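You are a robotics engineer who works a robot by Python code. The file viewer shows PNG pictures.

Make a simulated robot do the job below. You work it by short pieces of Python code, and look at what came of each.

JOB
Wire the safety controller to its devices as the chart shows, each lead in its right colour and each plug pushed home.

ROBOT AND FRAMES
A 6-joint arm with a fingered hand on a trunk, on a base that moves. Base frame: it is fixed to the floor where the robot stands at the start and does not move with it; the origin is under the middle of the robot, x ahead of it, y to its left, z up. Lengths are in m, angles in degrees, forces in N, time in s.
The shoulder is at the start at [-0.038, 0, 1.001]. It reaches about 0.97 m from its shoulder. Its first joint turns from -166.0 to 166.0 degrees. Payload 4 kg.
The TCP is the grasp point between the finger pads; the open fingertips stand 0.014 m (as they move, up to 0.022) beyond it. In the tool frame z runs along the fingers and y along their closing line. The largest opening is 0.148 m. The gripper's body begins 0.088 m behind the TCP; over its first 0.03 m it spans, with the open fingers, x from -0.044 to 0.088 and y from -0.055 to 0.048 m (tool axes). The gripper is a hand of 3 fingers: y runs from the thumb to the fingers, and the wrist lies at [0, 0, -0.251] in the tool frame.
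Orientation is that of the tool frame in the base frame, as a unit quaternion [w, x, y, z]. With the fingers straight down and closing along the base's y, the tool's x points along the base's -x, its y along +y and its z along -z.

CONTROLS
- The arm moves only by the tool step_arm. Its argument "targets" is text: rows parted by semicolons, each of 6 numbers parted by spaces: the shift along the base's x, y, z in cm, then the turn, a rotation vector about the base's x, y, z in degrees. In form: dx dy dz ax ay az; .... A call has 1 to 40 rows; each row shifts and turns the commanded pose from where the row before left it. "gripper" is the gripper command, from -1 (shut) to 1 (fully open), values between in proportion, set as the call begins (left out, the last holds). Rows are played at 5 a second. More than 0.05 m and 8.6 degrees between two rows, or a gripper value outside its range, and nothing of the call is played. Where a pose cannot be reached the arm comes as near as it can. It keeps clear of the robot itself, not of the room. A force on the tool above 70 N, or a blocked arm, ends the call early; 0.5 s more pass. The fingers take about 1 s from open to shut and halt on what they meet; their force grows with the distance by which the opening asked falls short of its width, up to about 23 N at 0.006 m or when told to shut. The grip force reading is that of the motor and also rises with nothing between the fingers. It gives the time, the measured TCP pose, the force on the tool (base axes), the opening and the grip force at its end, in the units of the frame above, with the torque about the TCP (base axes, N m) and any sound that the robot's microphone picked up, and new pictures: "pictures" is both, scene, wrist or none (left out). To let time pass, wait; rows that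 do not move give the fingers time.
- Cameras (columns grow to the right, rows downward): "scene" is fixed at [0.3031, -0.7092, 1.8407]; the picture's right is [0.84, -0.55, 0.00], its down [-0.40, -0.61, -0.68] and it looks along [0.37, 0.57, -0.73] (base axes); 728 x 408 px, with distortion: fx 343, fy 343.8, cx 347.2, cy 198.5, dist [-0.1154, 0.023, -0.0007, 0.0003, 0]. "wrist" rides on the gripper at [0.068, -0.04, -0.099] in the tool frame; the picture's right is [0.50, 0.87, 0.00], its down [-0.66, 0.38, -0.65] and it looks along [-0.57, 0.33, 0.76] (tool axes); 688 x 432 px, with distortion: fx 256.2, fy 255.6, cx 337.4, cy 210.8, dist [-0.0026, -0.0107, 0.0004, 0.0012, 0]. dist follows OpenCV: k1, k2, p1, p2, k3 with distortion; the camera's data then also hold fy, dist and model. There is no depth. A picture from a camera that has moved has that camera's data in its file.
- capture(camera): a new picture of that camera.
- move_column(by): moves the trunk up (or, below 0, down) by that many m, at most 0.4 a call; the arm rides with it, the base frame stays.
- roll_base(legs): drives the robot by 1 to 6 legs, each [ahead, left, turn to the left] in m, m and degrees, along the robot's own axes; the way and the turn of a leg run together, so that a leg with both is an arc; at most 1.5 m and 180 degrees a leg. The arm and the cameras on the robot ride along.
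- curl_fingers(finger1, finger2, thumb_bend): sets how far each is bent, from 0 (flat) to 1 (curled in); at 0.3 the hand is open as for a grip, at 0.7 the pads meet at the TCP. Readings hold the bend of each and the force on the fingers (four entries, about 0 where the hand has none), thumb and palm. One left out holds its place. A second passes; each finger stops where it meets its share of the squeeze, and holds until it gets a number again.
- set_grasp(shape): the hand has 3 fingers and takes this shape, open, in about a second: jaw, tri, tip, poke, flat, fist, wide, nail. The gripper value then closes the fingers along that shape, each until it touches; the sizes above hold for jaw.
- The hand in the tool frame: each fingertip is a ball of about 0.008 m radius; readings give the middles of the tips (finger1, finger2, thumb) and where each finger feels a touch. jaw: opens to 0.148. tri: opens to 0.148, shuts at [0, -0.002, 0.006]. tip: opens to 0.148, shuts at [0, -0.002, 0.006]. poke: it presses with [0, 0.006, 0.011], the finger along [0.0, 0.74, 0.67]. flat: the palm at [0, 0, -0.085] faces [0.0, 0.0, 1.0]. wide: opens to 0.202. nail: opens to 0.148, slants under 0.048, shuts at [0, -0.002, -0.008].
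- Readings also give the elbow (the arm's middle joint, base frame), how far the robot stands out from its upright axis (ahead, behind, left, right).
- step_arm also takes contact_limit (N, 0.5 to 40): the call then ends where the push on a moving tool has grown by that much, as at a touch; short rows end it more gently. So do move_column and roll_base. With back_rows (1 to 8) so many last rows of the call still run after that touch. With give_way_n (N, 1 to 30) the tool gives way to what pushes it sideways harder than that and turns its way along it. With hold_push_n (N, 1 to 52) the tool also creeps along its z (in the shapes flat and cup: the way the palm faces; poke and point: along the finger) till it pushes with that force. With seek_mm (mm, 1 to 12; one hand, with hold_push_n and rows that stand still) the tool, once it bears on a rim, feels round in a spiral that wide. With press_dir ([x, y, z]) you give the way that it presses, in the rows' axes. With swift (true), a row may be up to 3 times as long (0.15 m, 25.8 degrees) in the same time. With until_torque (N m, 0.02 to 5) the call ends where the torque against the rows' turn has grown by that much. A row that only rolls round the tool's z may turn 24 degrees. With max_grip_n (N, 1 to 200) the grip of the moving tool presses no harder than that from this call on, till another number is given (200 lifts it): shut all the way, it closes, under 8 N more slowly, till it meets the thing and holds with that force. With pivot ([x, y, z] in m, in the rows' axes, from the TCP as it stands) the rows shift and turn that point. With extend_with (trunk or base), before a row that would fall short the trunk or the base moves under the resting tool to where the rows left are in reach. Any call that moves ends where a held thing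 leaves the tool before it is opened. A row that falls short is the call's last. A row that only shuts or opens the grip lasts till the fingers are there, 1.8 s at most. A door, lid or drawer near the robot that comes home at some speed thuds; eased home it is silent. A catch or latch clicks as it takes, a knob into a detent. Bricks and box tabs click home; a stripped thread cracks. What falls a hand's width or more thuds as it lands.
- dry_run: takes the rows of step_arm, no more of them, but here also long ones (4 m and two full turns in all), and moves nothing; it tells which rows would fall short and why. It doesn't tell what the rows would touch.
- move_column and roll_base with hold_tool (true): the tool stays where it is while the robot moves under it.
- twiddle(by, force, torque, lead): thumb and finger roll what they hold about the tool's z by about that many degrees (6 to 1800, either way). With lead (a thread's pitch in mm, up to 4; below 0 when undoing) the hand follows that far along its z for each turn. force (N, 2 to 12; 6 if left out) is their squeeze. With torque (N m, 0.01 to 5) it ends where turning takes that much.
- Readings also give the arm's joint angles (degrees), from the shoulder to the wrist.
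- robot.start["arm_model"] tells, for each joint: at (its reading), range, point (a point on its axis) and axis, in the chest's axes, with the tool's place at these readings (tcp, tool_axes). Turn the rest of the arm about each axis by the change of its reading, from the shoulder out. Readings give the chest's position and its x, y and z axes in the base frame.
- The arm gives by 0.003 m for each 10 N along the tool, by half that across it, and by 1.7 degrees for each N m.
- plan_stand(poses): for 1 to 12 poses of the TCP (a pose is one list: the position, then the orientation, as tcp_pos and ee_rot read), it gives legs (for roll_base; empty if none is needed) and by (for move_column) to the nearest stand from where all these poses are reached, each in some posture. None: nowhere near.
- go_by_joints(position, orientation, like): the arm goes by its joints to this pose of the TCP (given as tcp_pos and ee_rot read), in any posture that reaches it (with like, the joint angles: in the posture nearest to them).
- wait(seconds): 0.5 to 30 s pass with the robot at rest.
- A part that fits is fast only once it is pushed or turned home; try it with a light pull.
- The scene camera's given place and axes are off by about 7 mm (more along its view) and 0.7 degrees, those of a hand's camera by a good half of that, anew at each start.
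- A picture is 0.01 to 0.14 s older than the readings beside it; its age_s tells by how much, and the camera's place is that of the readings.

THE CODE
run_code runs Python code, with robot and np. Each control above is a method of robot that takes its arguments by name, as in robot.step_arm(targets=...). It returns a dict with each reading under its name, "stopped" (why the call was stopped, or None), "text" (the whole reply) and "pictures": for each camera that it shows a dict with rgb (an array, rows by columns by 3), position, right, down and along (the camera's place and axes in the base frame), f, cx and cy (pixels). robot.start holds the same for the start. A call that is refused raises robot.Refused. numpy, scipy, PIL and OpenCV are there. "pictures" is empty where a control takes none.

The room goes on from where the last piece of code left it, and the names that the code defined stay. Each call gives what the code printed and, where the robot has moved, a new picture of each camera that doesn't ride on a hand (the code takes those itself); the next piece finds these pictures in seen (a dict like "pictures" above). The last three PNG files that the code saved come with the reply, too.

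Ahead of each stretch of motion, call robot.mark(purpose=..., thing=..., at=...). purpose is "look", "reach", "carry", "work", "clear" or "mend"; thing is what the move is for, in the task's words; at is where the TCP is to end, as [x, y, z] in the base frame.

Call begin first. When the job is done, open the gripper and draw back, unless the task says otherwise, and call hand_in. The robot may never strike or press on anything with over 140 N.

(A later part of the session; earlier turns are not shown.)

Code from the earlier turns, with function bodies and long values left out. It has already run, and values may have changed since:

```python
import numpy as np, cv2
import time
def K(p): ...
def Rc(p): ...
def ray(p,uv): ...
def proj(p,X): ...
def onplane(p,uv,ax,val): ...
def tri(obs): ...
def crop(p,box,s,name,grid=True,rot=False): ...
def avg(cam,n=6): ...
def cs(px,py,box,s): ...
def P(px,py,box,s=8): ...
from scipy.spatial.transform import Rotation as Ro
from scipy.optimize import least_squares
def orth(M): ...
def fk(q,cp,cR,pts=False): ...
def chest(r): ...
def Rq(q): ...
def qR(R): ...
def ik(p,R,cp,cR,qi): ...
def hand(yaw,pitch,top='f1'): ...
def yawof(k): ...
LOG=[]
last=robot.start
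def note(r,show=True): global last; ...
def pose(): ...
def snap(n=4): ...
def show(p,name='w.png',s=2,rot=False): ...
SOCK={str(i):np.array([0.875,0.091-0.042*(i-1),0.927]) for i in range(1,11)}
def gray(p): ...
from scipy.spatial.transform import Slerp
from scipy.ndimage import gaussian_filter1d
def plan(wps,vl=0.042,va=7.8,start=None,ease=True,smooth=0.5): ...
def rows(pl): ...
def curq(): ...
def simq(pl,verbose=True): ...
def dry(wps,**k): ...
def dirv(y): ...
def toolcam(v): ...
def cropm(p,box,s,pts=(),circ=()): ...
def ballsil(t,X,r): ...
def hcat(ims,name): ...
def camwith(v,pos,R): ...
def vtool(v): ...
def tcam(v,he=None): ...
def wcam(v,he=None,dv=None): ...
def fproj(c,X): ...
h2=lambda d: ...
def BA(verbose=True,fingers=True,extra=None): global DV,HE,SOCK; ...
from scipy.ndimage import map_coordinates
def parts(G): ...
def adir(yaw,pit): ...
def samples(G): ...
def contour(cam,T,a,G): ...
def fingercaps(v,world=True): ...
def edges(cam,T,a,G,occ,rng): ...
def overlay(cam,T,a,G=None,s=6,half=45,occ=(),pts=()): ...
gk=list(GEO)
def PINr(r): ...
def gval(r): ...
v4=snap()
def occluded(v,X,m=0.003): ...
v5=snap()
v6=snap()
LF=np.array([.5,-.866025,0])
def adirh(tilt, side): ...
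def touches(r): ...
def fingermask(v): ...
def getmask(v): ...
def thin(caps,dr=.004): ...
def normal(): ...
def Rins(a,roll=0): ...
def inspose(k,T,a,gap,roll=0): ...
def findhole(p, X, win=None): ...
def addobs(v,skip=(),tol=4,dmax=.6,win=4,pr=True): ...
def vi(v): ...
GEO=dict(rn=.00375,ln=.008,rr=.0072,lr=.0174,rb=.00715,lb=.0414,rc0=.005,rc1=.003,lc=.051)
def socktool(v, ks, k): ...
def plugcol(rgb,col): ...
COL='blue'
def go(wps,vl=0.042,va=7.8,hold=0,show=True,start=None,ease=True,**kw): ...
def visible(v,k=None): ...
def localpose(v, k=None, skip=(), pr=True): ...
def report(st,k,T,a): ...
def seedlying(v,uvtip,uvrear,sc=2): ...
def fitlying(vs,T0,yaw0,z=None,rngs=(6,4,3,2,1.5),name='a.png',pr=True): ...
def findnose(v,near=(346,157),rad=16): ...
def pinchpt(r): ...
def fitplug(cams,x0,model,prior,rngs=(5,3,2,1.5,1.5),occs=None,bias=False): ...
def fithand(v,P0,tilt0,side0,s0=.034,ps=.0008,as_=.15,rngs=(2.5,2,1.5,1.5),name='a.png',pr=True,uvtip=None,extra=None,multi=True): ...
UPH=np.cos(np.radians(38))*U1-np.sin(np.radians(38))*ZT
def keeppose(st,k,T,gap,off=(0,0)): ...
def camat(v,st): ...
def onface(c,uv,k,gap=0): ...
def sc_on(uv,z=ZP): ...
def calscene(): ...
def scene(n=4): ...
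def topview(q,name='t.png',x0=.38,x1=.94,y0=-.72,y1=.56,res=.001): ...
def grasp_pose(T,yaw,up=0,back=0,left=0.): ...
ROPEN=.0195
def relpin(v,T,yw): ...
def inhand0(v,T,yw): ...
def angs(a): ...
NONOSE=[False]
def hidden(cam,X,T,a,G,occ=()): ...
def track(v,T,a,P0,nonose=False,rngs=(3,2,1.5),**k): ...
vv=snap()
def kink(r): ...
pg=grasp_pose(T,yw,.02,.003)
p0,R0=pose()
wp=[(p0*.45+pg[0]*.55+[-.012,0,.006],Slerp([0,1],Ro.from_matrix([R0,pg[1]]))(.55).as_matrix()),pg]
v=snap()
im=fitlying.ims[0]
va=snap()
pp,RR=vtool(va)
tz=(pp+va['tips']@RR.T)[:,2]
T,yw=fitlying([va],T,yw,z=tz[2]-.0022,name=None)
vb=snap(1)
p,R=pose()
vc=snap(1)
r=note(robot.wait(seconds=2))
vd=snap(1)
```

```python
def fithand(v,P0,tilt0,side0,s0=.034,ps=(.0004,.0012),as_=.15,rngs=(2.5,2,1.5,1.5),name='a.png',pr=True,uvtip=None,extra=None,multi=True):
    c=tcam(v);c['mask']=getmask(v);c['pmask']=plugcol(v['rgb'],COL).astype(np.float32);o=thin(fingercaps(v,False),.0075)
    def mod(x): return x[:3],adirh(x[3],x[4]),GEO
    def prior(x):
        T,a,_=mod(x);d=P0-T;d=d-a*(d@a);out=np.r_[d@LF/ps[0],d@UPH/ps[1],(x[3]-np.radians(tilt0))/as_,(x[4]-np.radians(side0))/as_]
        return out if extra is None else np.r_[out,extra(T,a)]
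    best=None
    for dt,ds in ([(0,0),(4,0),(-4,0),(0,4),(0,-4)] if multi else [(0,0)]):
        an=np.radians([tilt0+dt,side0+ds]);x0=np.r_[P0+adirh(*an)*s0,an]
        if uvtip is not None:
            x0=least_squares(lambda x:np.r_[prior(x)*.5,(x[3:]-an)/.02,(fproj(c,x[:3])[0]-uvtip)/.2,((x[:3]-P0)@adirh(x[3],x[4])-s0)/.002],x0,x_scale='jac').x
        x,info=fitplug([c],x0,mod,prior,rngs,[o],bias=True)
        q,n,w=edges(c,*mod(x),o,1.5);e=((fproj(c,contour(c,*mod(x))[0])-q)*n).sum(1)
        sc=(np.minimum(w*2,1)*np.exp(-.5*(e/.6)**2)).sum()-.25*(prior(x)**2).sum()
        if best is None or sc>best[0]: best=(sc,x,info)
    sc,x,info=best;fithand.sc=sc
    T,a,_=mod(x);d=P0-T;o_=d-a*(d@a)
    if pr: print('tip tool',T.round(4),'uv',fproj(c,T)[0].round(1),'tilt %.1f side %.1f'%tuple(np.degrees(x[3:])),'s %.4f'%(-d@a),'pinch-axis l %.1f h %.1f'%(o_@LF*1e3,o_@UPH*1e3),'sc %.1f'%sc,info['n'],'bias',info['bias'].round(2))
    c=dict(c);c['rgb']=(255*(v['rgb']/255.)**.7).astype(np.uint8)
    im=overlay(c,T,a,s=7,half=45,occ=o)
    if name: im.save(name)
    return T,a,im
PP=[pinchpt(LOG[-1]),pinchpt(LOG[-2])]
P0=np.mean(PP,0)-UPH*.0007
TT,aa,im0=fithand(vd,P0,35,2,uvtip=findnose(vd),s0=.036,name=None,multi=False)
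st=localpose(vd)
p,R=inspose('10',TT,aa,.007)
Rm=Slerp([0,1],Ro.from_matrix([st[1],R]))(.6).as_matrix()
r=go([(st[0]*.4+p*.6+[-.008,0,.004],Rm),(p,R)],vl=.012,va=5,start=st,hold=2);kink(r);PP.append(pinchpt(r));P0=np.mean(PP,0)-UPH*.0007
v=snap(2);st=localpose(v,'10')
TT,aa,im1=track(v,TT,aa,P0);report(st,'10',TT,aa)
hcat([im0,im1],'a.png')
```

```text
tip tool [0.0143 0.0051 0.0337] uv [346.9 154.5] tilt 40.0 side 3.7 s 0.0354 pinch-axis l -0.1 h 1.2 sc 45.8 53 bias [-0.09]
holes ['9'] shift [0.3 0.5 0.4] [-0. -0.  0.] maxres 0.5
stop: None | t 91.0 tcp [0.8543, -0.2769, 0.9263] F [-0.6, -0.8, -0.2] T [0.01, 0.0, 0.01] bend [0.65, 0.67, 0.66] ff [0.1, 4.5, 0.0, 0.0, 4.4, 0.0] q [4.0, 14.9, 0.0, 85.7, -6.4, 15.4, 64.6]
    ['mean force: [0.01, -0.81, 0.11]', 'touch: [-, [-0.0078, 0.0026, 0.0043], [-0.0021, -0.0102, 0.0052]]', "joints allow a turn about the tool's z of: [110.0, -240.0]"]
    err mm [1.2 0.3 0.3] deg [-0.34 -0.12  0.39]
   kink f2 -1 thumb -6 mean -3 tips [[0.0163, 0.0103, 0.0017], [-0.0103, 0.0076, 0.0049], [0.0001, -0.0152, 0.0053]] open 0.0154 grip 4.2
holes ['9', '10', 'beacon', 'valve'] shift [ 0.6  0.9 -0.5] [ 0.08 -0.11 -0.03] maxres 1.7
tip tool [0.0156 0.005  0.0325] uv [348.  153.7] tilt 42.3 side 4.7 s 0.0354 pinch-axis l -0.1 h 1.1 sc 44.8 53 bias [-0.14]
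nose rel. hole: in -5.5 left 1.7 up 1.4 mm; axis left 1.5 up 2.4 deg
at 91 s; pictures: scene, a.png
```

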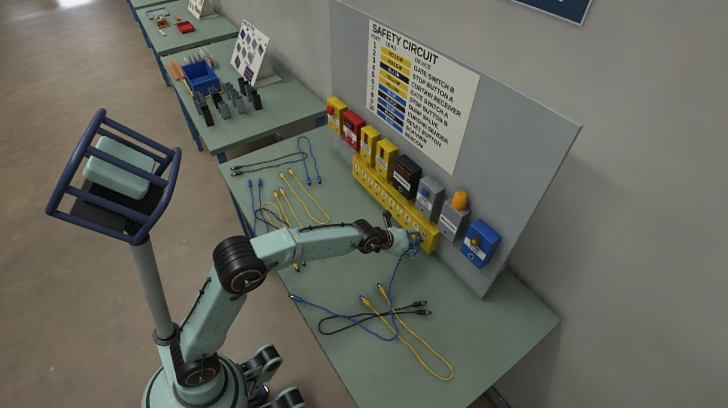

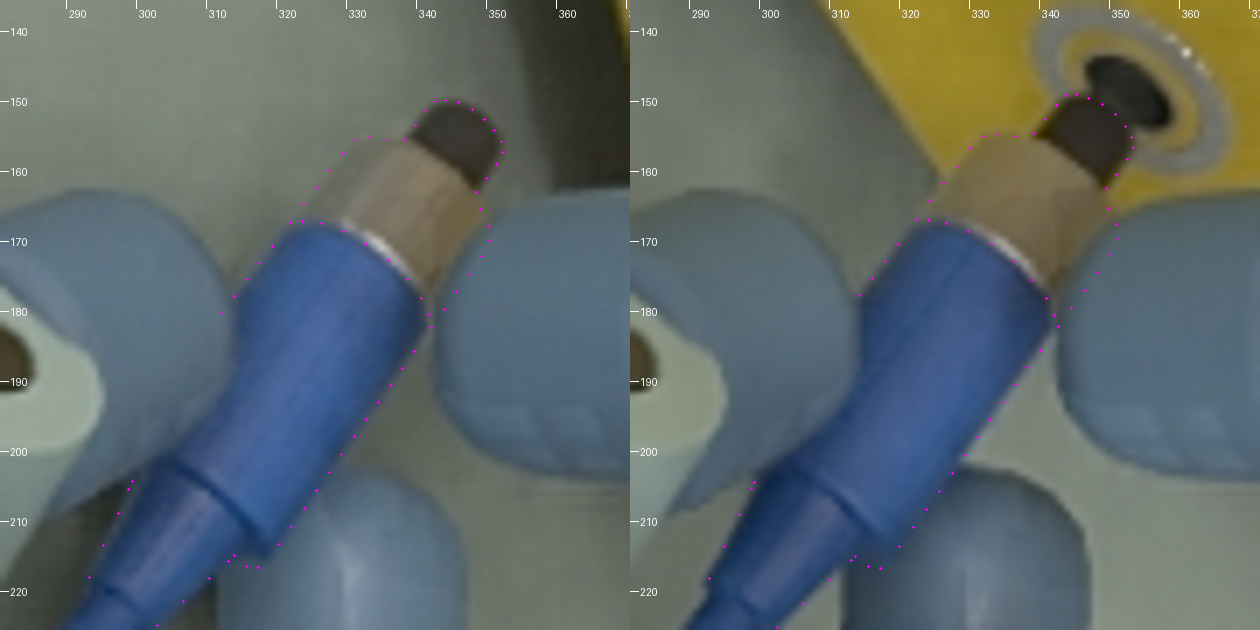

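```python
SMP=samples(GEO)+[(2,5,u) for u in np.linspace(.2,.85,10)]+[(3,5,u) for u in np.linspace(.25,.75,5)]
SPI=np.array([q[0] for q in SMP]);SKD=np.array([q[1] for q in SMP]);SU=np.array([q[2] for q in SMP])
def contour(cam,T,a,G):
    o=cam['position'];w=o-T;w=w-a*(w@a);D=np.linalg.norm(w);e1=w/D;e2=np.cross(a,e1);sc=(T-o)@a
    Pp=np.array(parts(G))[SPI];s0,r0,s1,r1=Pp.T
    f=np.where(SKD<2,SU,np.where((SKD==3)|(SKD==5),1,0));r=r0+(r1-r0)*f;s=s0+(s1-s0)*f;p0=np.arccos(np.clip(r/D,0,1))
    near=np.where(SKD==2,sc>s,np.where(SKD==3,sc<s,True))
    ph=np.where(SKD<2,p0*np.where(SKD==1,1,-1),np.where(near,-p0+2*p0*SU,p0+(2*np.pi-2*p0)*SU))
    X=T-np.outer(s,a)+r[:,None]*(np.outer(np.cos(ph),e1)+np.outer(np.sin(ph),e2))
    Tn=np.where((SKD<2)[:,None],a,-np.outer(np.sin(ph),e1)+np.outer(np.cos(ph),e2))
    return X,Tn
def inward(cam,X,T,a):
    s=(T-X)@a;ctr=T-np.outer(s+np.where((SKD==3)|(SKD==5),-.003,np.where(SKD>=2,.003,0)),a)
    ctr=np.where((SKD==5)[:,None],X+a*.003,ctr)
    uv=fproj(cam,X);d=fproj(cam,ctr)-uv;return uv,d/(np.linalg.norm(d,axis=1)[:,None]+1e-12)
def hidden(cam,X,T,a,G,occ=()):
    o=cam['position'];d=o-X;d/=np.linalg.norm(d,axis=1)[:,None];hid=np.zeros(len(X),bool)
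    ts=np.r_[-np.arange(.001,.03,.001),np.arange(.001,.03,.001)]
    Y=X[:,None]+d[:,None]*ts[None,:,None];s=(T-Y)@a;rad=np.linalg.norm(Y-T+s[...,None]*a,axis=2)
    for j,(s0,r0,s1,r1) in enumerate(parts(G)):
        ins=(s>s0)&(s<s1)&(rad<r0+(r1-r0)*(s-s0)/(s1-s0)-.0002)
        m=np.where(((SKD>=4)|(SPI==0)|(SPI==3))[:,None],ins&(ts>0),ins)
        hid|=m.any(1)&(SPI!=j)&~((SKD==4)&(j==1))&~((SPI==2)&(j==1)&(SKD<2))
    if (T-o)@a<G['lc']: hid|=SKD==5
    ts=np.arange(0,.10,.003);Y=X[:,None]+d[:,None]*ts[None,:,None]
    for A_,B_,r in occ:
        ab=B_-A_;u=np.clip((Y-A_)@ab/(ab@ab+1e-12),0,1)
        hid|=(np.linalg.norm(Y-A_-u[...,None]*ab,axis=2)<r).any(1)
    if 'mask' in cam:
        uv,d=inward(cam,X,T,a)
        Q=uv+d*2.;hf=map_coordinates(cam['mask'],[Q[:,1],Q[:,0]],order=1,mode='nearest')>.4
        ok=np.zeros(len(X),bool)
        for k in(1.2,2.2):
            Q=uv+d*k;ok|=map_coordinates(cam['pmask'],[Q[:,1],Q[:,0]],order=1,mode='nearest')>.6
        hid|=np.where(SPI>=2,~ok,hf)
    if NONOSE[0]: hid|=SPI==0
    return hid
def edges(cam,T,a,G,occ,rng):
    X,Tn=contour(cam,T,a,G);uv,din=inward(cam,X,T,a);t=fproj(cam,X+Tn*1e-4)-uv;t/=np.linalg.norm(t,axis=1)[:,None]+1e-12;n=np.c_[t[:,1],-t[:,0]]
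    n*=np.where((n*din).sum(1)>0,-1,1)[:,None]
    ok=~hidden(cam,X,T,a,G,occ)&(uv[:,0]>6)&(uv[:,0]<681)&(uv[:,1]>6)&(uv[:,1]<(366 if cam['f']<300 else 400))
    ds=np.arange(-rng-1,rng+1.01,.25)
    if 'sq' not in cam: cam['sq']=np.sqrt(cam['rgb'].astype(float)+8)*16
    im=cam['sq'];prof=0
    for tt_ in(-.7,0,.7):
        Q=uv[:,None]+n[:,None]*ds[None,:,None]+t[:,None]*tt_
        prof=prof+np.stack([map_coordinates(im[...,c],[Q[...,1],Q[...,0]],order=1,mode='nearest') for c in range(3)],-1)/3
    gr=gaussian_filter1d(prof,2,axis=1,order=1,mode='nearest')*4;g=np.linalg.norm(gr,axis=2)
    g=np.where((SKD==5)[:,None],np.clip(-gr.sum(2),0,None)*.8,g)   # rear edges: light to dark
    g[:,:4]=0;g[:,-4:]=0
    j=(g*np.exp(-.5*(ds/(rng*1.0))**2)).argmax(1);j=np.clip(j,4,len(ds)-5);I=np.arange(len(j))
    ww=np.stack([g[I,j+k]**3 for k in range(-3,4)],1);off=(ww*np.stack([ds[j+k] for k in range(-3,4)],1)).sum(1)/(ww.sum(1)+1e-9)
    w=np.clip((g[I,j]-4)/14,0,1)*ok
    return uv+n*off[:,None],n,w
def fitplug(cams,x0,model,prior,rngs=(5,3,2,1.5,1.5),occs=None,bias=False):
    x=np.array(x0,float);occs=occs or [()]*len(cams);nx=len(x);sg=(SKD<4)*1.
    if bias: x=np.r_[x,0.]
    for rng in rngs:
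        T,a,G=model(x[:nx]);E=[edges(c,T,a,G,o,rng) for c,o in zip(cams,occs)];fs=1.5 if rng<2.5 else 3
        def res(x):
            T,a,G=model(x[:nx]);out=[prior(x[:nx]),x[nx:]/.4]
            for c,(q,n,w) in zip(cams,E):
                e=(((fproj(c,contour(c,T,a,G)[0])-q)*n).sum(1)+(x[nx]*sg if bias else 0))*w/.5
                out.append(np.sign(e)*fs*np.sqrt(np.log1p((e/fs)**2)))
            return np.concatenate(out)
        s=least_squares(res,x,x_scale='jac',max_nfev=10);x=s.x
    w=np.concatenate([e[2] for e in E]);r=s.fun[-len(w):]
    return x[:nx],dict(n=int((w>.3).sum()),inl=int(((np.abs(r)<1.2)&(w>.3)).sum()),sd=np.sqrt(np.diag(np.linalg.pinv(s.jac.T@s.jac)))[:nx],bias=x[nx:])
# sizes again, on pictures where the plug lies on the bench
g0=np.array([GEO[k] for k in gk]);ims=[]
for vx,T0_,y0_ in[(v6,[.565,-.2422],81),(va,[.8856,-.2481],20.2),(v4,[.5242,-.2407],77),(v5,[.5246,-.2404],77)]:
    c=wcam(vx);c['mask']=getmask(vx);c['pmask']=plugcol(vx['rgb'],'blue').astype(np.float32);o=thin(fingercaps(vx),.006)
    zz=.8566 if vx is va else .8568
    mod=lambda x:(np.r_[x[:2],zz],adir(x[2],0),dict(zip(gk,x[3:])))
    xx=np.r_[T0_,np.radians(y0_),g0];cc=wcam(vx)
    xx[:3]=fitplug([cc],xx[:3],lambda y:mod(np.r_[y,g0]),lambda y:np.zeros(1),(5,3,2),[fingercaps(vx)])[0]
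    x,info=fitplug([c],xx,mod,lambda x:(x[3:]-g0)/.002,(2,1.5,1.5),[o]);print((x[3:]*1e3).round(2),info['n'],info['inl'])
    if vx is va: ims.append(overlay(c,*mod(x),s=7,half=45,occ=o))
t0=time.time();T2,a2,im=track(v,TT,aa,P0,rngs=(3,2.5,2,1.5));print(time.time()-t0);report(st,'10',T2,a2);ims.append(im);hcat(ims,'a.png')
```

```text
[ 3.78  8.01  7.22 17.36  7.28 40.85  5.21  3.24 50.68] 89 87
[ 3.77  8.21  7.05 18.09  7.01 41.81  4.76  3.15 51.48] 81 77
[ 3.81  8.17  7.24 17.67  7.25 41.37  5.01  3.34 51.2 ] 91 90
[ 3.84  8.06  7.24 17.57  7.26 41.28  5.02  3.36 51.15] 90 89
tip tool [0.0148 0.0054 0.0337] uv [347.8 154. ] tilt 41.1 side 3.9 s 0.0359 pinch-axis l 0.2 h 1.6 sc 58.7 73 bias [-0.03]
0.3087959289550781
nose rel. hole: in -4.9 left 0.9 up 0.2 mm; axis left 0.6 up 1.3 deg
at 91 s; pictures: a.png
```

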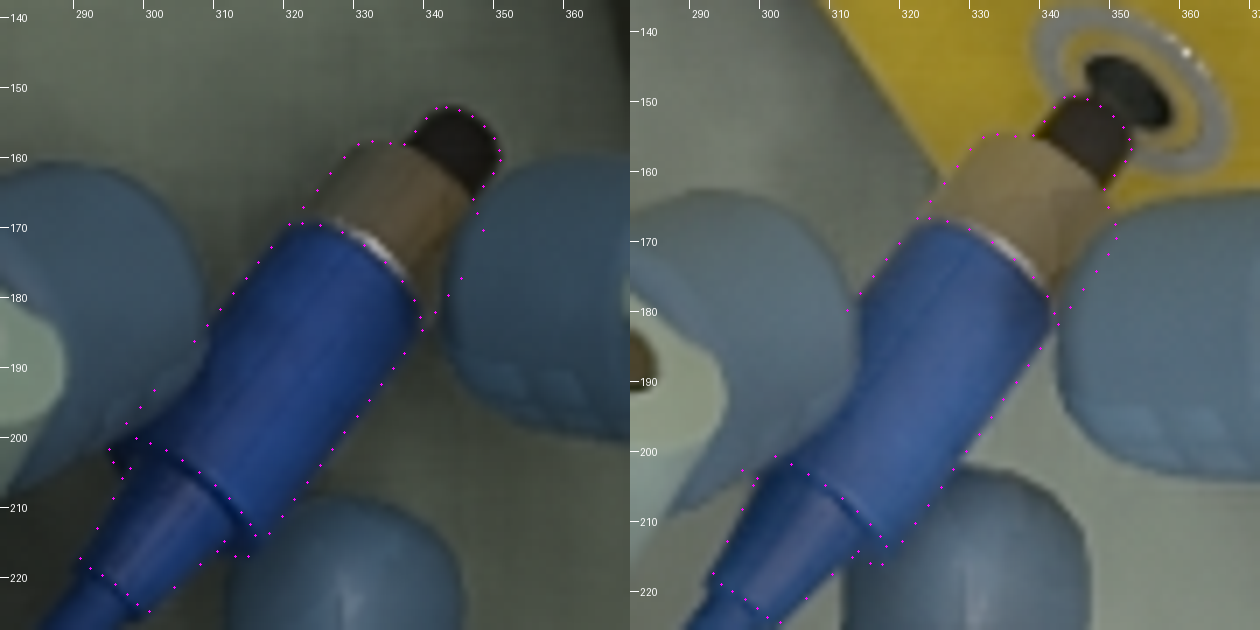

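```python
GEO=dict(rn=.00378,ln=.0081,rr=.00718,lr=.0177,rb=.00718,lb=.0413,rc0=.005,rc1=.00327,lc=.0511)
TT,aa=T2,a2
robot.mark(purpose='work',thing='blue plug into controller port 10',at=list(keeppose(st,'10',TT,-.008)[0]))
r=go([keeppose(st,'10',TT,.003),keeppose(st,'10',TT,-.011)],vl=.0015,start=st,contact_limit=3,ease=False);kink(r)
v=snap(1);st=localpose(v,'10',skip=['10']);e=report(st,'10',TT,aa)
T3,a3,im2=track(v,TT,aa,P0,True);report(st,'10',T3,a3)
c=camat(v,st);print('on face',onface(c,fproj(tcam(v),T3)[0],'10',.0007))
hcat([im2,cropm(v,(325,130,370,175),14,[fproj(c,SOCK['10'])[0]])],'a.png')
```

```text
stop: stopped in row 7: the force on the tool changed by as much as was asked; the commanded pose now lies on the row's line, as far along as the tool got | t 93.6 tcp [0.8608, -0.2784, 0.9247] F [-0.7, -0.8, -0.1] T [0.0, -0.03, 0.01] bend [0.65, 0.68, 0.66] ff [0.0, 4.6, 0.1, 0.1, 4.7, 0.1] q [4.1, 15.9, 0.0, 84.1, -5.8, 16.0, 64.0]
    ['touch: [-, [-0.0082, 0.0027, 0.0048], [-0.0014, -0.0106, 0.0058]]', "joints allow a turn about the tool's z of: [110.0, -240.0]", "stopped in row 7: the force on the tool changed by as much as was asked; the commanded pose now lies on the row's line, as far along as the tool got"]
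    err mm [-9.9 -0.7 -0.8] deg [0.07 0.03 0.12]
   kink f2 5 thumb -6 mean -1 tips [[0.0163, 0.0103, 0.0017], [-0.0103, 0.0076, 0.0049], [0.0001, -0.0152, 0.0053]] open 0.0155 grip 4.4
holes ['9', 'beacon', 'valve'] shift [-0.9  0.3 -0.3] [ 0.04 -0.01 -0.  ] maxres 0.9
nose rel. hole: in 1.0 left -0.2 up -0.4 mm; axis left 0.7 up 1.2 deg
tip tool [0.0153 0.0051 0.0331] uv [347.8 153.7] tilt 41.5 side 4.3 s 0.0356 pinch-axis l -0.1 h 1.3 sc 49.3 58 bias [-0.22]
nose rel. hole: in 0.7 left 0.3 up 0.2 mm; axis left 1.1 up 1.5 deg
on face [1.70319836 2.03027195]
at 94 s; pictures: scene, a.png
```

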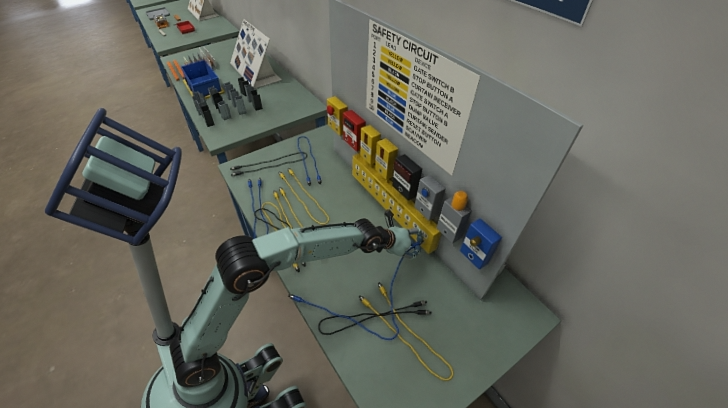

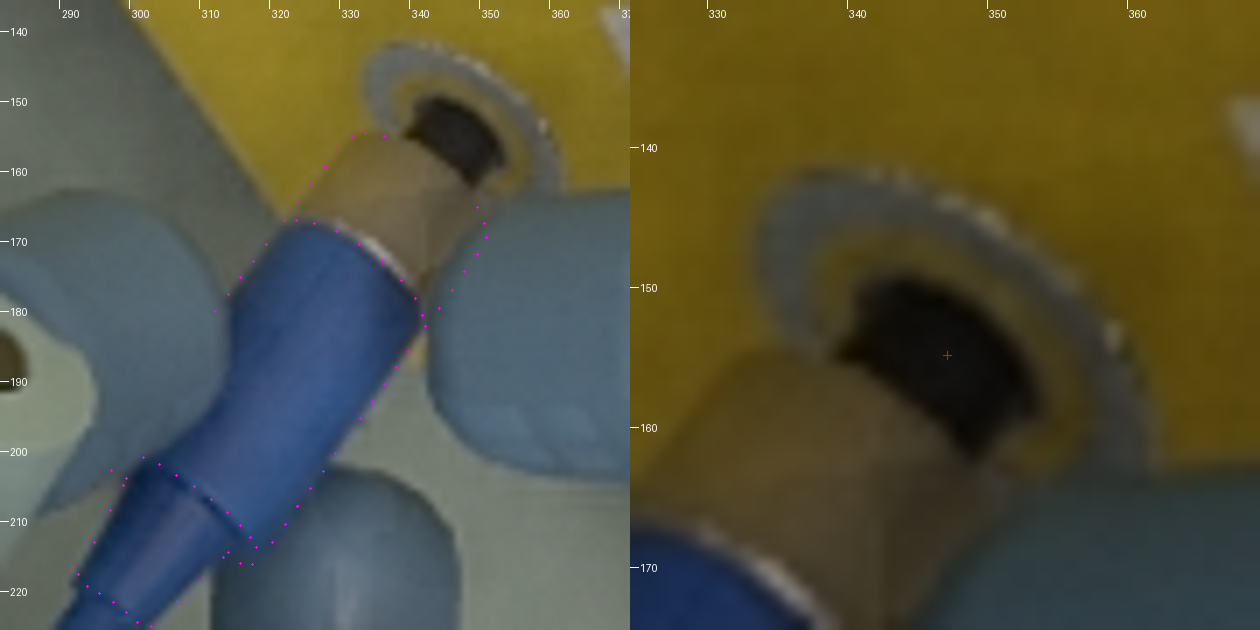

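```python
n=normal()
def push(d,step=.001,**kw):
    k=int(round(abs(d)/step));row='%.4f %.4f 0 0 0 0'%tuple(normal()[:2]*np.sign(d)*step*100)
    hold=kw.pop('hold',0)
    return note(robot.step_arm(targets=';'.join([row]*k+['0 0 0 0 0 0']*hold),**kw))
r=push(.011,contact_limit=6);kink(r)
v=snap(1);st=localpose(v,'10',skip=['10']);e=report(st,'10',TT,aa)
T3,a3,im2=track(v,TT,aa,P0,True);report(st,'10',T3,a3)
c=camat(v,st)
hcat([im2,cropm(v,(320,135,365,180),14,[fproj(c,SOCK['10'])[0]])],'a.png')
```

```text
stop: None | t 96.2 tcp [0.8709, -0.2789, 0.9263] F [-3.2, -0.6, 0.9] T [0.0, 0.02, -0.03] bend [0.64, 0.68, 0.66] ff [0.0, 3.8, 0.0, 0.1, 3.0, 0.0] q [4.0, 17.5, 0.0, 81.3, -5.9, 17.3, 64.0]
    ['touch: [-, [-0.0098, 0.0015, 0.0096], [-0.004, -0.0102, 0.0069]]', "joints allow a turn about the tool's z of: [110.0, -240.0]"]
   kink f2 42 thumb 34 mean 38 tips [[0.0182, 0.0094, 0.0028], [-0.0101, 0.0073, 0.0053], [0.0003, -0.0131, 0.0047]] open 0.0154 grip 3.8
holes ['9', 'beacon', 'valve'] shift [ 0.5 -0.5 -2. ] [ 0.08 -0.01 -0.01] maxres 2.0
nose rel. hole: in 10.8 left -0.0 up 1.1 mm; axis left 0.6 up 1.1 deg
tip tool [0.0132 0.0052 0.0348] uv [346. 155.] tilt 37.9 side 2.2 s 0.0358 pinch-axis l -0.2 h 1.4 sc 14.7 23 bias [0.24]
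nose rel. hole: in 10.6 left -0.7 up -0.7 mm; axis left -1.2 up -2.0 deg
at 97 s; pictures: scene, a.png
```

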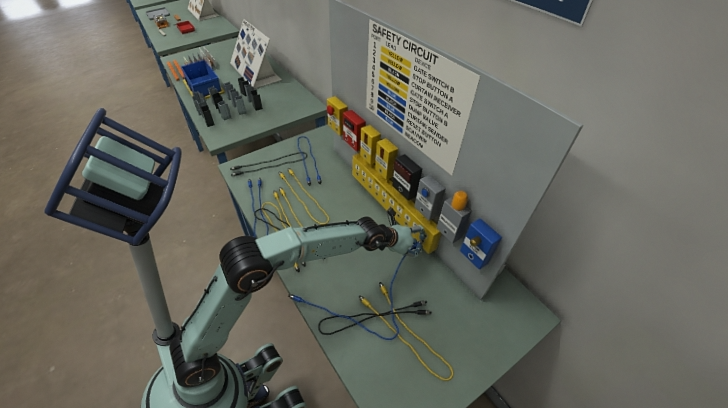

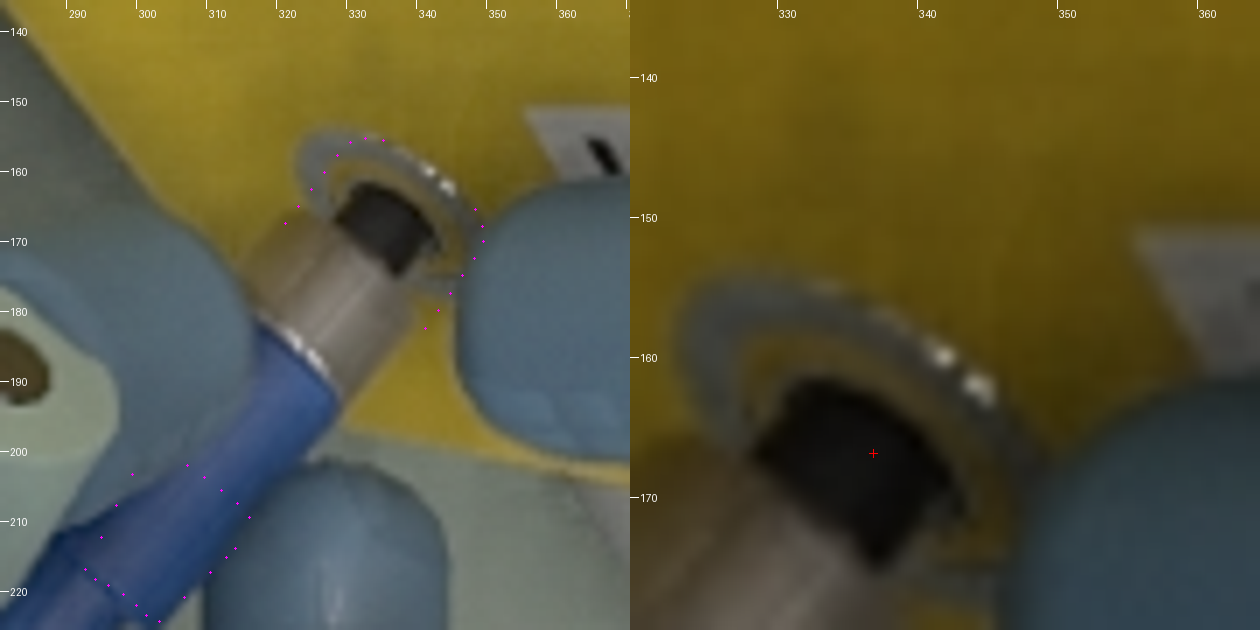

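```python
vv=snap(3);hcat([crop(vv,(270,130,390,250),6,'t.jpg'),crop(dict(rgb=(255*np.clip(v['rgb']/150.,0,1)**.6).astype(np.uint8)),(310,145,360,195),14,'t.jpg')],'a.png');show(vv,'b.png')
print(last['text'])
```

```text
time: 96.2
tcp_pos: [0.8709, -0.2789, 0.9263]
ee_rot: [0.149, 0.879, 0.214, 0.398]
ft_force: [-3.2, -0.6, 0.9]
torque: [0.0, 0.02, -0.03]
opening: 0.0154
grip_force: 3.8
shape: fingers
bend: [0.64, 0.68, 0.66]
finger forces: [0.0, 3.8, 0.0, 0.1, 3.0, 0.0]
fingertips: [[0.0182, 0.0094, 0.0028], [-0.0101, 0.0073, 0.0053], [0.0003, -0.0131, 0.0047]]
touch: [-, [-0.0098, 0.0015, 0.0096], [-0.004, -0.0102, 0.0069]]
joint angles: [4.0, 17.5, 0.0, 81.3, -5.9, 17.3, 64.0]
elbow: [0.3455, -0.2309, 1.1872]
joints allow a turn about the tool's z of: [110.0, -240.0]
trunk travel left (down, up): [-0.04, 0.277]
robot x, y, heading: [0.138, -0.2227, -0.1]
stands out: [0.761, 0.313, 0.357, 0.26]
chest position: [0.0903, -0.2206, 0.8913]
chest axes: [[0.9711, 0.0, -0.2388], [0.0, 1.0, 0.0], [0.2388, 0.0, 0.9711]]
at 99 s; pictures: a.png, b.png
```

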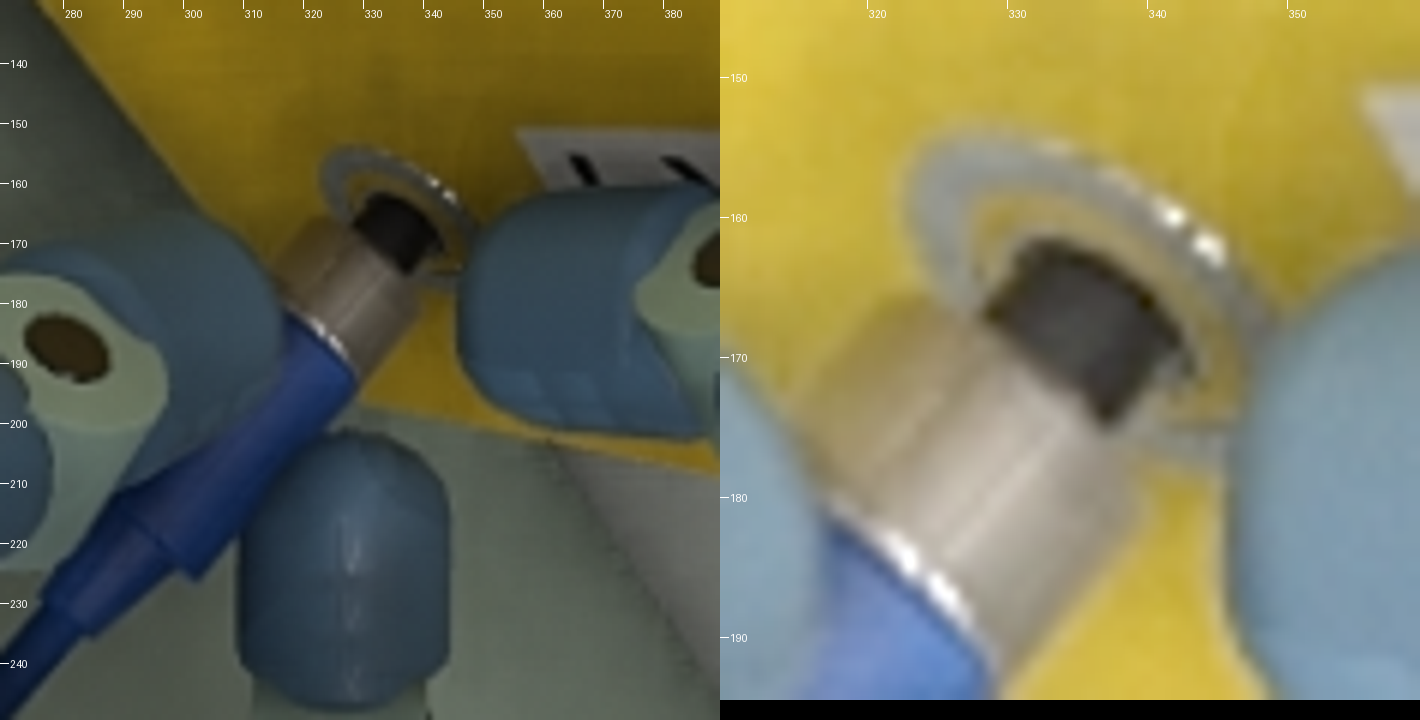

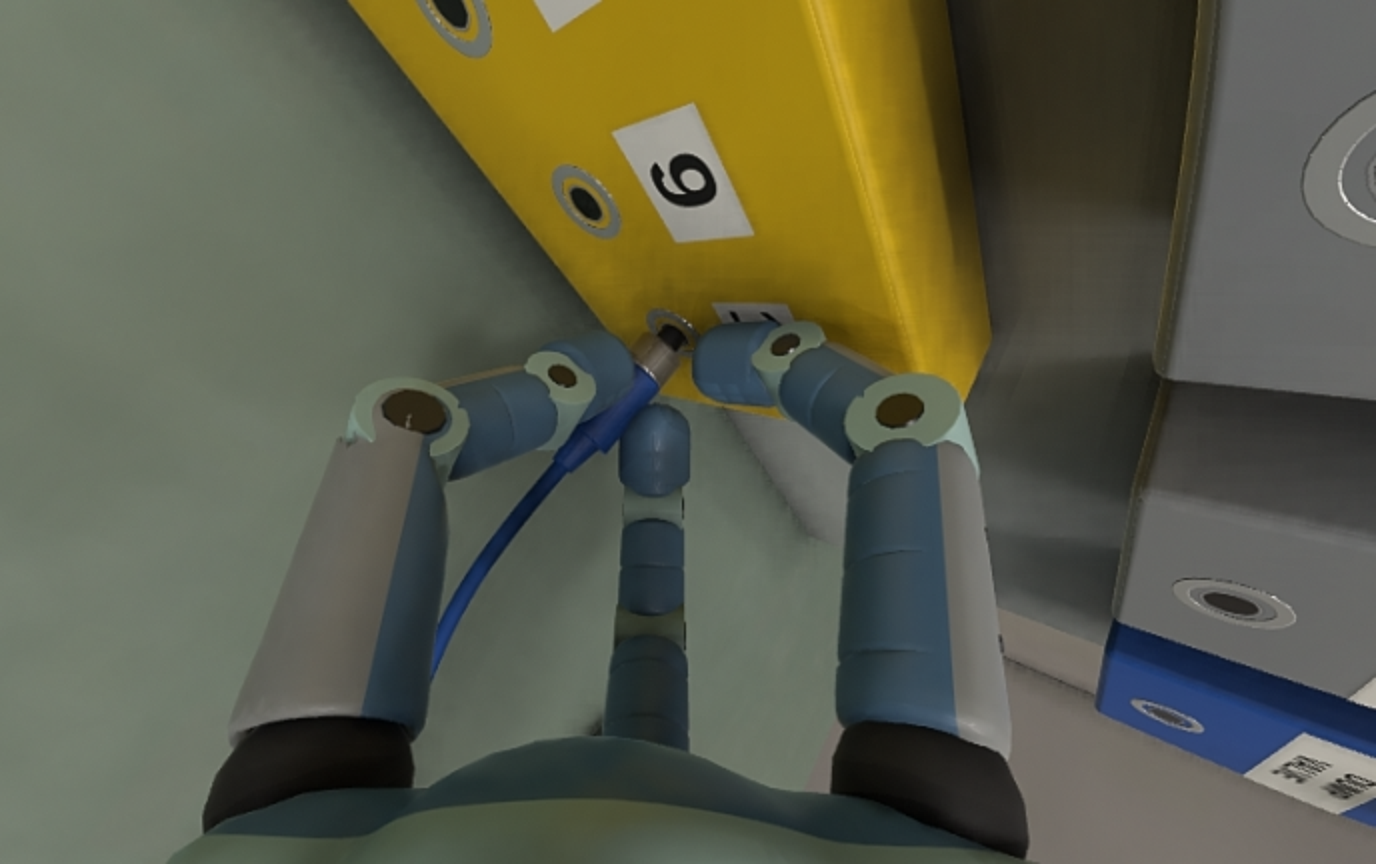

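```python
def fitin(v,st,k,depth0,left0=0,up0=0,ps=.0006,rngs=(4,3,2,1.5),col=None,pr=True,multi=True):
    # plug near its socket, in the frame of the socket map
    c=camat(v,st);c['mask']=getmask(v);c['pmask']=plugcol(v['rgb'],col or COL).astype(np.float32)
    n=normal();ey=np.cross([0,0,1.],n);ez=np.array([0,0,1.])
    o=[(st[0]+st[1]@a,st[0]+st[1]@b,r) for a,b,r in thin(fingercaps(v,False),.0075)]
    def mod(x):
        a=n+ey*np.tan(x[3])+ez*np.tan(x[4]);a/=np.linalg.norm(a);return SOCK[k]+ey*x[1]+ez*x[2]+a*x[0],a,GEO
    prior=lambda x:np.r_[x[1:3]/ps,x[3:]/.2]
    NONOSE[0]=True;best=None
    try:
        for dd,du in([(0,0),(.002,0),(-.002,0),(0,5),(0,-5)] if multi else [(0,0)]):
            x,info=fitplug([c],[depth0+dd,0,0,np.radians(left0),np.radians(up0+du)],mod,prior,rngs,[o],bias=True)
            q,nn,w=edges(c,*mod(x),o,1.5);e=((fproj(c,contour(c,*mod(x))[0])-q)*nn).sum(1)
            sc=(np.minimum(w*2,1)*np.exp(-.5*(e/.6)**2)).sum()-.25*(prior(x)**2).sum()
            if best is None or sc>best[0]: best=(sc,x,info)
        sc,x,info=best;T,a,_=mod(x)
        c=dict(c);c['rgb']=(255*(v['rgb']/255.)**.7).astype(np.uint8);im=overlay(c,T,a,s=7,half=45,occ=o,pts=fproj(c,SOCK[k]))
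    finally: NONOSE[0]=False
    if pr:
        print('in socket: depth %.1f left %.1f up %.1f mm, axis left %.1f up %.1f, sc %.1f n %d'%(*(x[:3]*1e3),*np.degrees(x[3:]),sc,info['n']))
        for nm,tp in zip(('f1','f2','th'),st[0]+v['tips']@st[1].T):
            d=tp-T;s_=-d@a;rad=d+a*s_;print('   %s s %.1f left %.1f up %.1f  to face %.1f'%(nm,s_*1e3,rad@ey*1e3,rad[2]*1e3,(SOCK[k]-tp)@n*1e3))
    return T,a,x,im
st=localpose(vv,'10',skip=['10'])
Tw,aw,x,im=fitin(vv,st,'10',.001,0,6);Tw,aw,x,im2=fitin(vv,st,'10',.001,0,6,ps=.003);hcat([im,im2],'a.png')
```

```text
holes ['9', 'beacon', 'valve'] shift [ 0.4 -0.4 -1.9] [ 0.08 -0.01 -0.01] maxres 1.9
in socket: depth 2.0 left 0.1 up -0.2 mm, axis left 1.4 up 8.5, sc 38.4 n 46
   f1 s 8.0 left 0.9 up 25.8  to face 9.8
   f2 s 26.4 left -11.3 up 8.0  to face 25.0
   th s 26.0 left 11.5 up 6.1  to face 24.9
in socket: depth 2.1 left -0.1 up -0.5 mm, axis left 1.3 up 8.2, sc 38.3 n 47
   f1 s 8.2 left 1.0 up 26.0  to face 9.8
   f2 s 26.4 left -11.2 up 8.2  to face 25.0
   th s 26.1 left 11.6 up 6.2  to face 24.9
at 99 s; pictures: a.png
```

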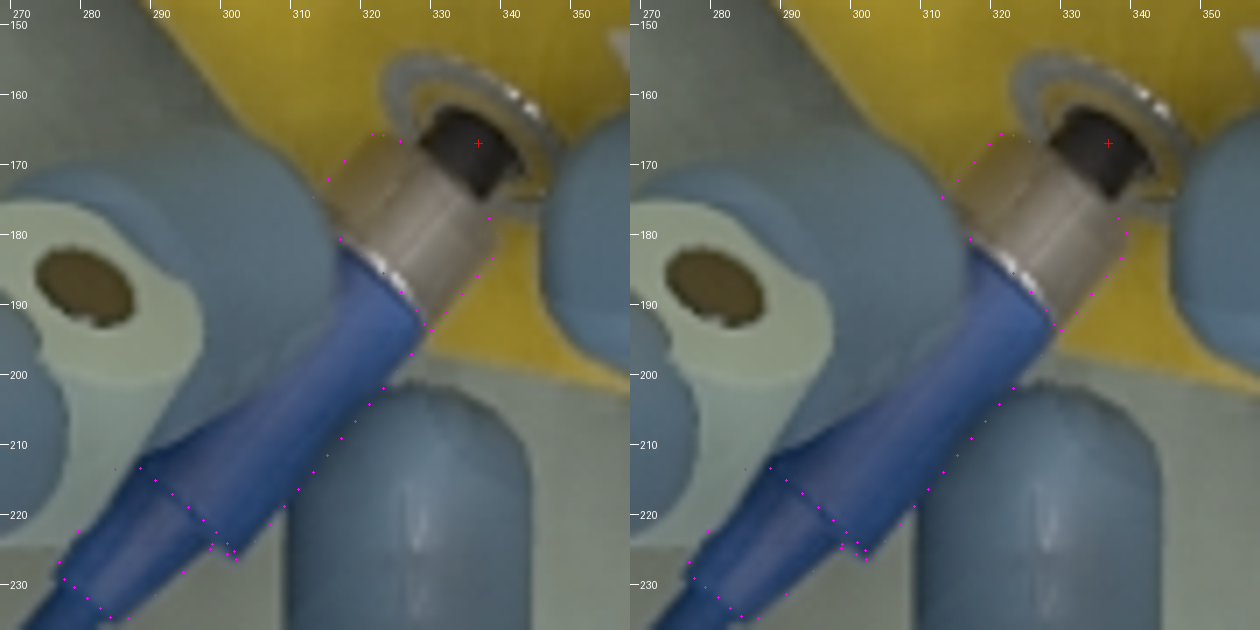

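```python
robot.mark(purpose='work',thing='blue plug into controller port 10, new hold behind its shoulder',at=[0.852,-0.278,0.92])
r=note(robot.step_arm(targets='-0.1 0 -0.15 0 0 0;-0.1 0 -0.15 0 0 0;0 0 0 0 0 0',gripper=gval(.0205)))
v=snap(2);show(v,'b.png')
st=localpose(v,'10',skip=['10'])
Tw,aw,x,im=fitin(v,st,'10',.002,1,8);im.save('a.png')
```

```text
stop: None | t 100.2 tcp [0.8696, -0.2784, 0.9236] F [0.4, 0.3, 1.1] T [0.04, 0.01, 0.04] bend [0.68, 0.67, 0.65] ff [0.1, 0.6, 0.1, 0.1, 0.5, 0.0] q [4.0, 17.4, 0.0, 82.0, -6.0, 16.6, 64.1]
    ['touch: [-, [-0.0111, 0.0021, 0.0078], [-0.0045, -0.0109, 0.0082]]', "joints allow a turn about the tool's z of: [110.0, -240.0]"]
holes ['9', 'beacon', 'valve'] shift [-0.2  0.6 -0.4] [ 0.02 -0.    0.  ] maxres 0.6
in socket: depth 1.2 left 0.1 up -0.1 mm, axis left 1.0 up 12.4, sc 32.6 n 40
   f1 s 12.1 left -0.5 up 19.8  to face 15.1
   f2 s 27.8 left -12.6 up 6.4  to face 27.2
   th s 27.3 left 13.1 up 2.5  to face 26.4
at 101 s; pictures: scene, b.png, a.png
```

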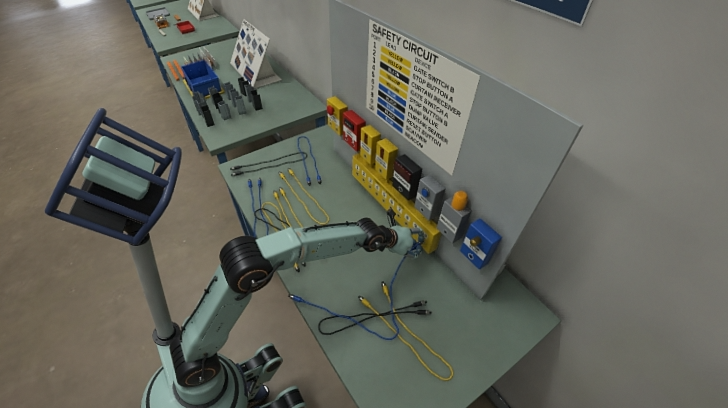

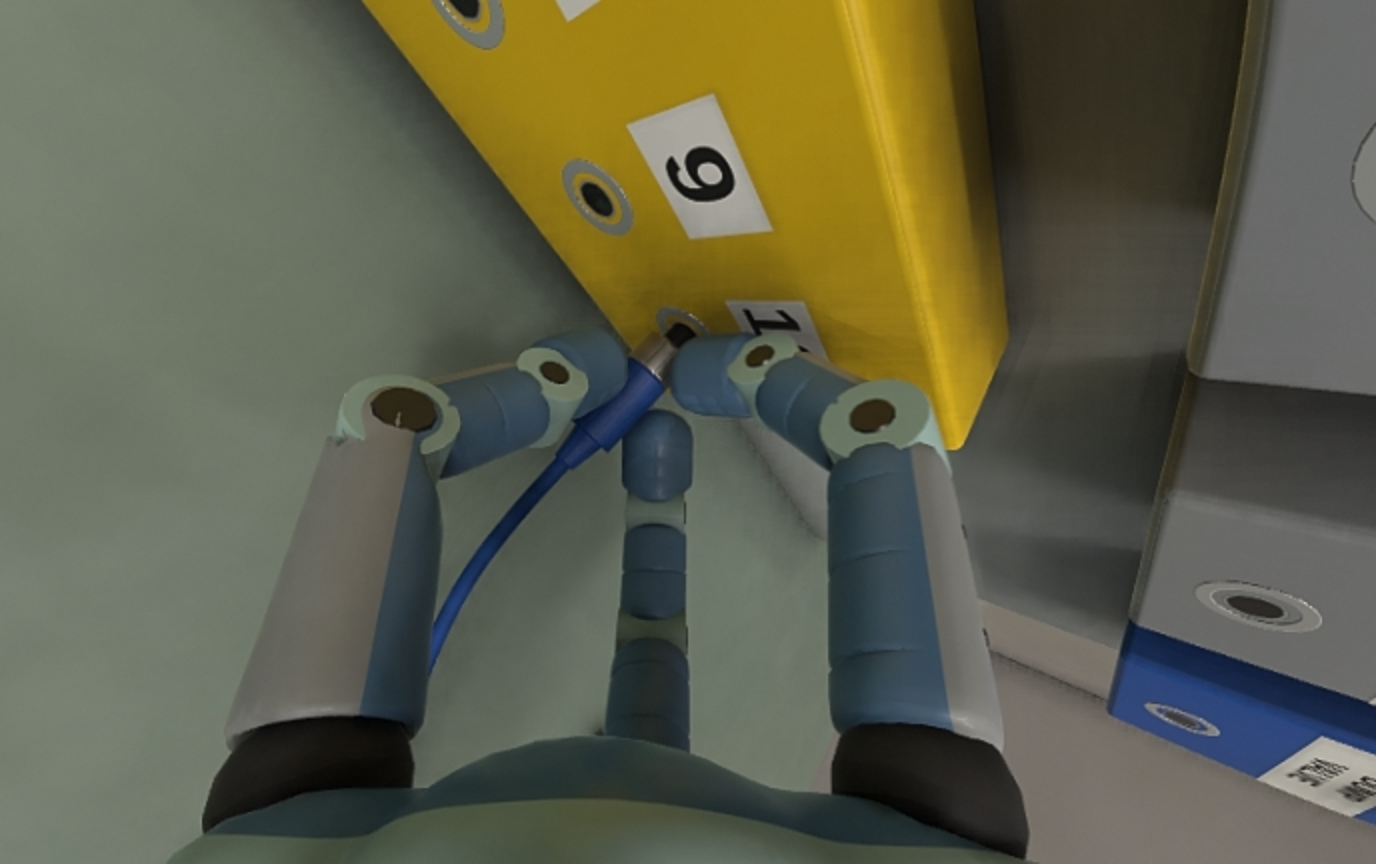

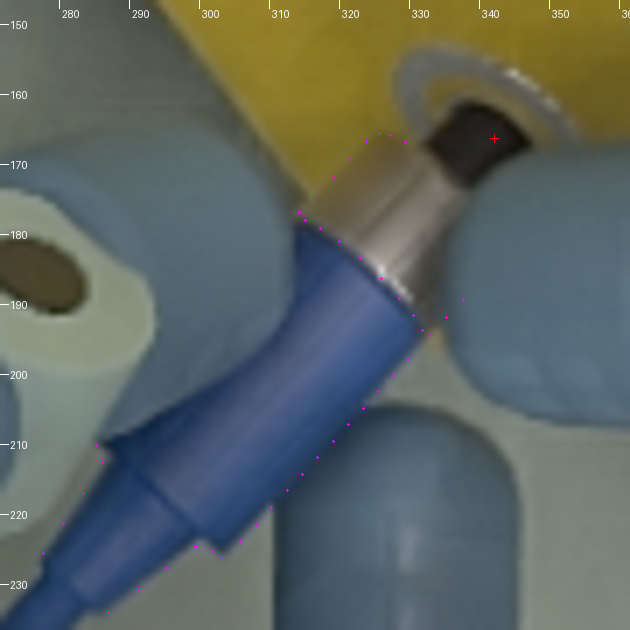

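```python
v=snap(2);show(v,'b.png')
```

```text
at 103 s; pictures: b.png
```

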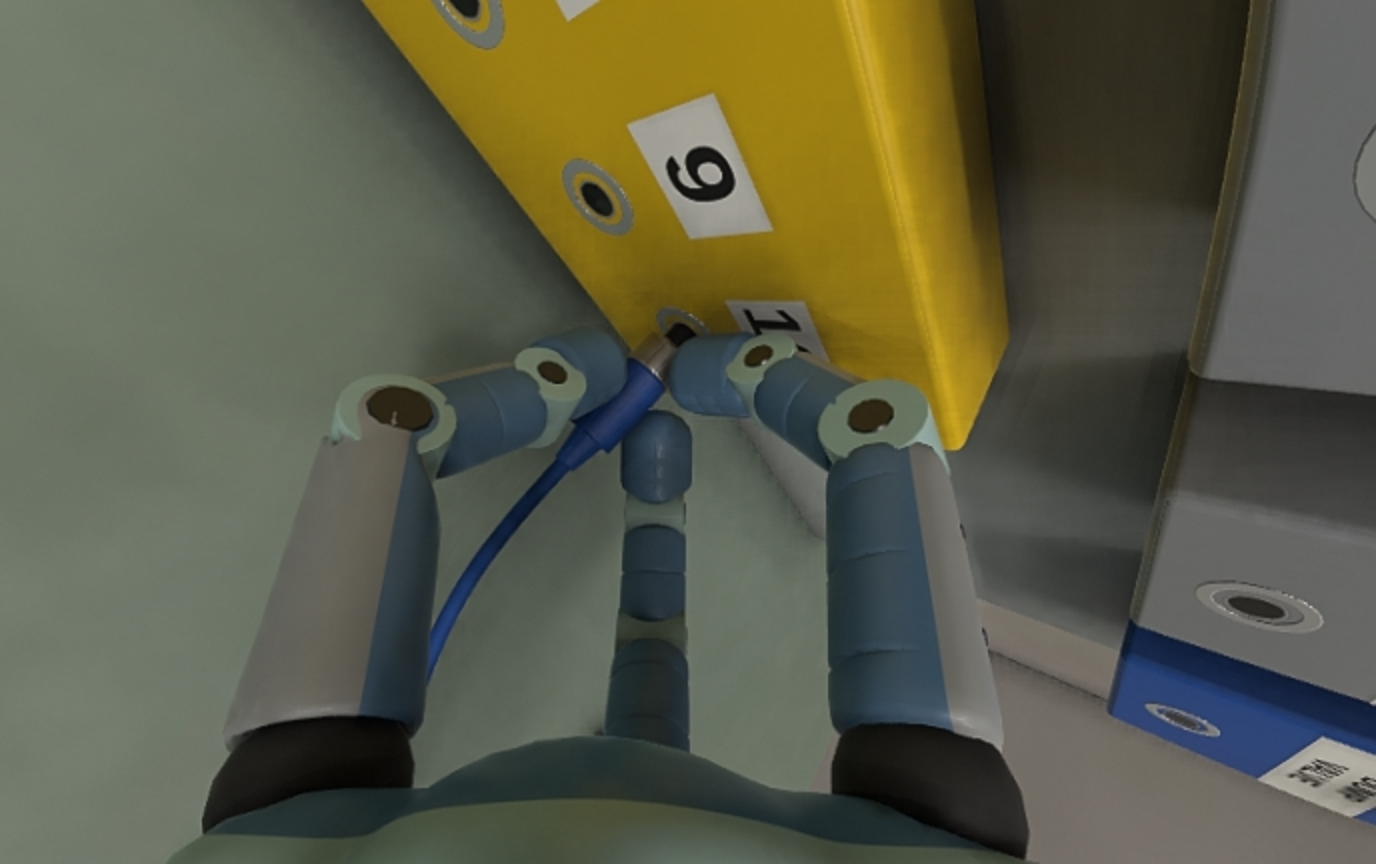

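```python
r=note(robot.wait(seconds=.5));print(r['text']);kink(r)
```

```text
stop: None | t 105.7 tcp [0.8695, -0.2784, 0.9237] F [0.3, -0.4, 0.9] T [-0.02, 0.02, 0.0] bend [0.68, 0.67, 0.65] ff [0.0, 1.4, 0.1, 0.1, 0.9, 0.0] q [4.0, 17.4, 0.0, 82.0, -6.0, 16.6, 64.1]
    ['mean force: [-0.32, -0.45, 0.88]', 'touch: [-, [-0.0109, 0.0017, 0.0075], [-0.0041, -0.0117, 0.0078]]']
time: 105.7
tcp_pos: [0.8695, -0.2784, 0.9237]
ee_rot: [0.149, 0.879, 0.215, 0.398]
ft_force: [0.3, -0.4, 0.9]
mean force: [-0.32, -0.45, 0.88]
torque: [-0.02, 0.02, 0.0]
opening: 0.0206
grip_force: 0.0
shape: jaw
bend: [0.68, 0.67, 0.65]
finger forces: [0.0, 1.4, 0.1, 0.1, 0.9, 0.0]
fingertips: [[0.0121, 0.007, 0.0018], [-0.0122, 0.0072, 0.006], [-0.0001, -0.0161, 0.006]]
touch: [-, [-0.0109, 0.0017, 0.0075], [-0.0041, -0.0117, 0.0078]]
joint angles: [4.0, 17.4, 0.0, 82.0, -6.0, 16.6, 64.1]
elbow: [0.3455, -0.2309, 1.1872]
trunk travel left (down, up): [-0.04, 0.277]
robot x, y, heading: [0.138, -0.2227, -0.1]
stands out: [0.756, 0.313, 0.357, 0.26]
chest position: [0.0905, -0.2206, 0.8913]
chest axes: [[0.971, 0.0, -0.2391], [0.0, 1.0, 0.0], [0.2391, 0.0, 0.971]]
   kink f2 22 thumb 20 mean 21 tips [[0.0121, 0.007, 0.0018], [-0.0122, 0.0072, 0.006], [-0.0001, -0.0161, 0.006]] open 0.0206 grip 0.0
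at 106 s; pictures: scene
```

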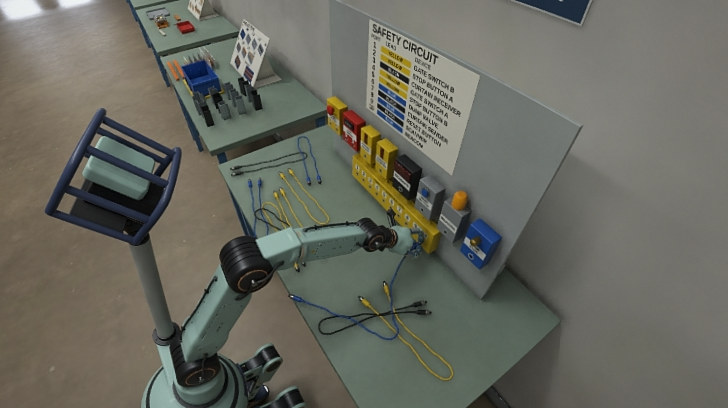

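```python
r=note(robot.curl_fingers(finger1=0.635,finger2=0.62,thumb_bend=0.62));print(r['fingertips'])
v=snap(2);show(v,'b.png')
st=localpose(v,'10',skip=['10'])
Tw,aw,x,im=fitin(v,st,'10',.0015,1,10);im.save('a.png')
```

```text
stop: None | t 109.1 tcp [0.8697, -0.2784, 0.9234] F [0.1, 0.4, 0.0] T [0.02, 0.01, 0.03] bend [0.63, 0.63, 0.62] ff [0.0, 0.1, 0.0, 0.1, 0.1, 0.0] q [4.0, 17.4, 0.0, 82.0, -6.0, 16.6, 64.1]
    ['mean force: [0.02, 0.07, 0.02]']
[[0.0188, 0.011, 0.0061], [-0.0181, 0.0109, 0.0053], [0.0, -0.0226, 0.0059]]
holes ['9', 'beacon', 'valve'] shift [-0.2  0.6 -0.4] [ 0.02 -0.   -0.  ] maxres 0.6
in socket: depth 0.3 left 0.2 up -0.0 mm, axis left 0.5 up 13.5, sc 47.2 n 58
   f1 s 2.7 left -0.9 up 20.2  to face 7.2
   f2 s 29.8 left -19.1 up 3.6  to face 29.3
   th s 28.3 left 18.8 up -0.2  to face 27.4
at 109 s; pictures: scene, b.png, a.png
```

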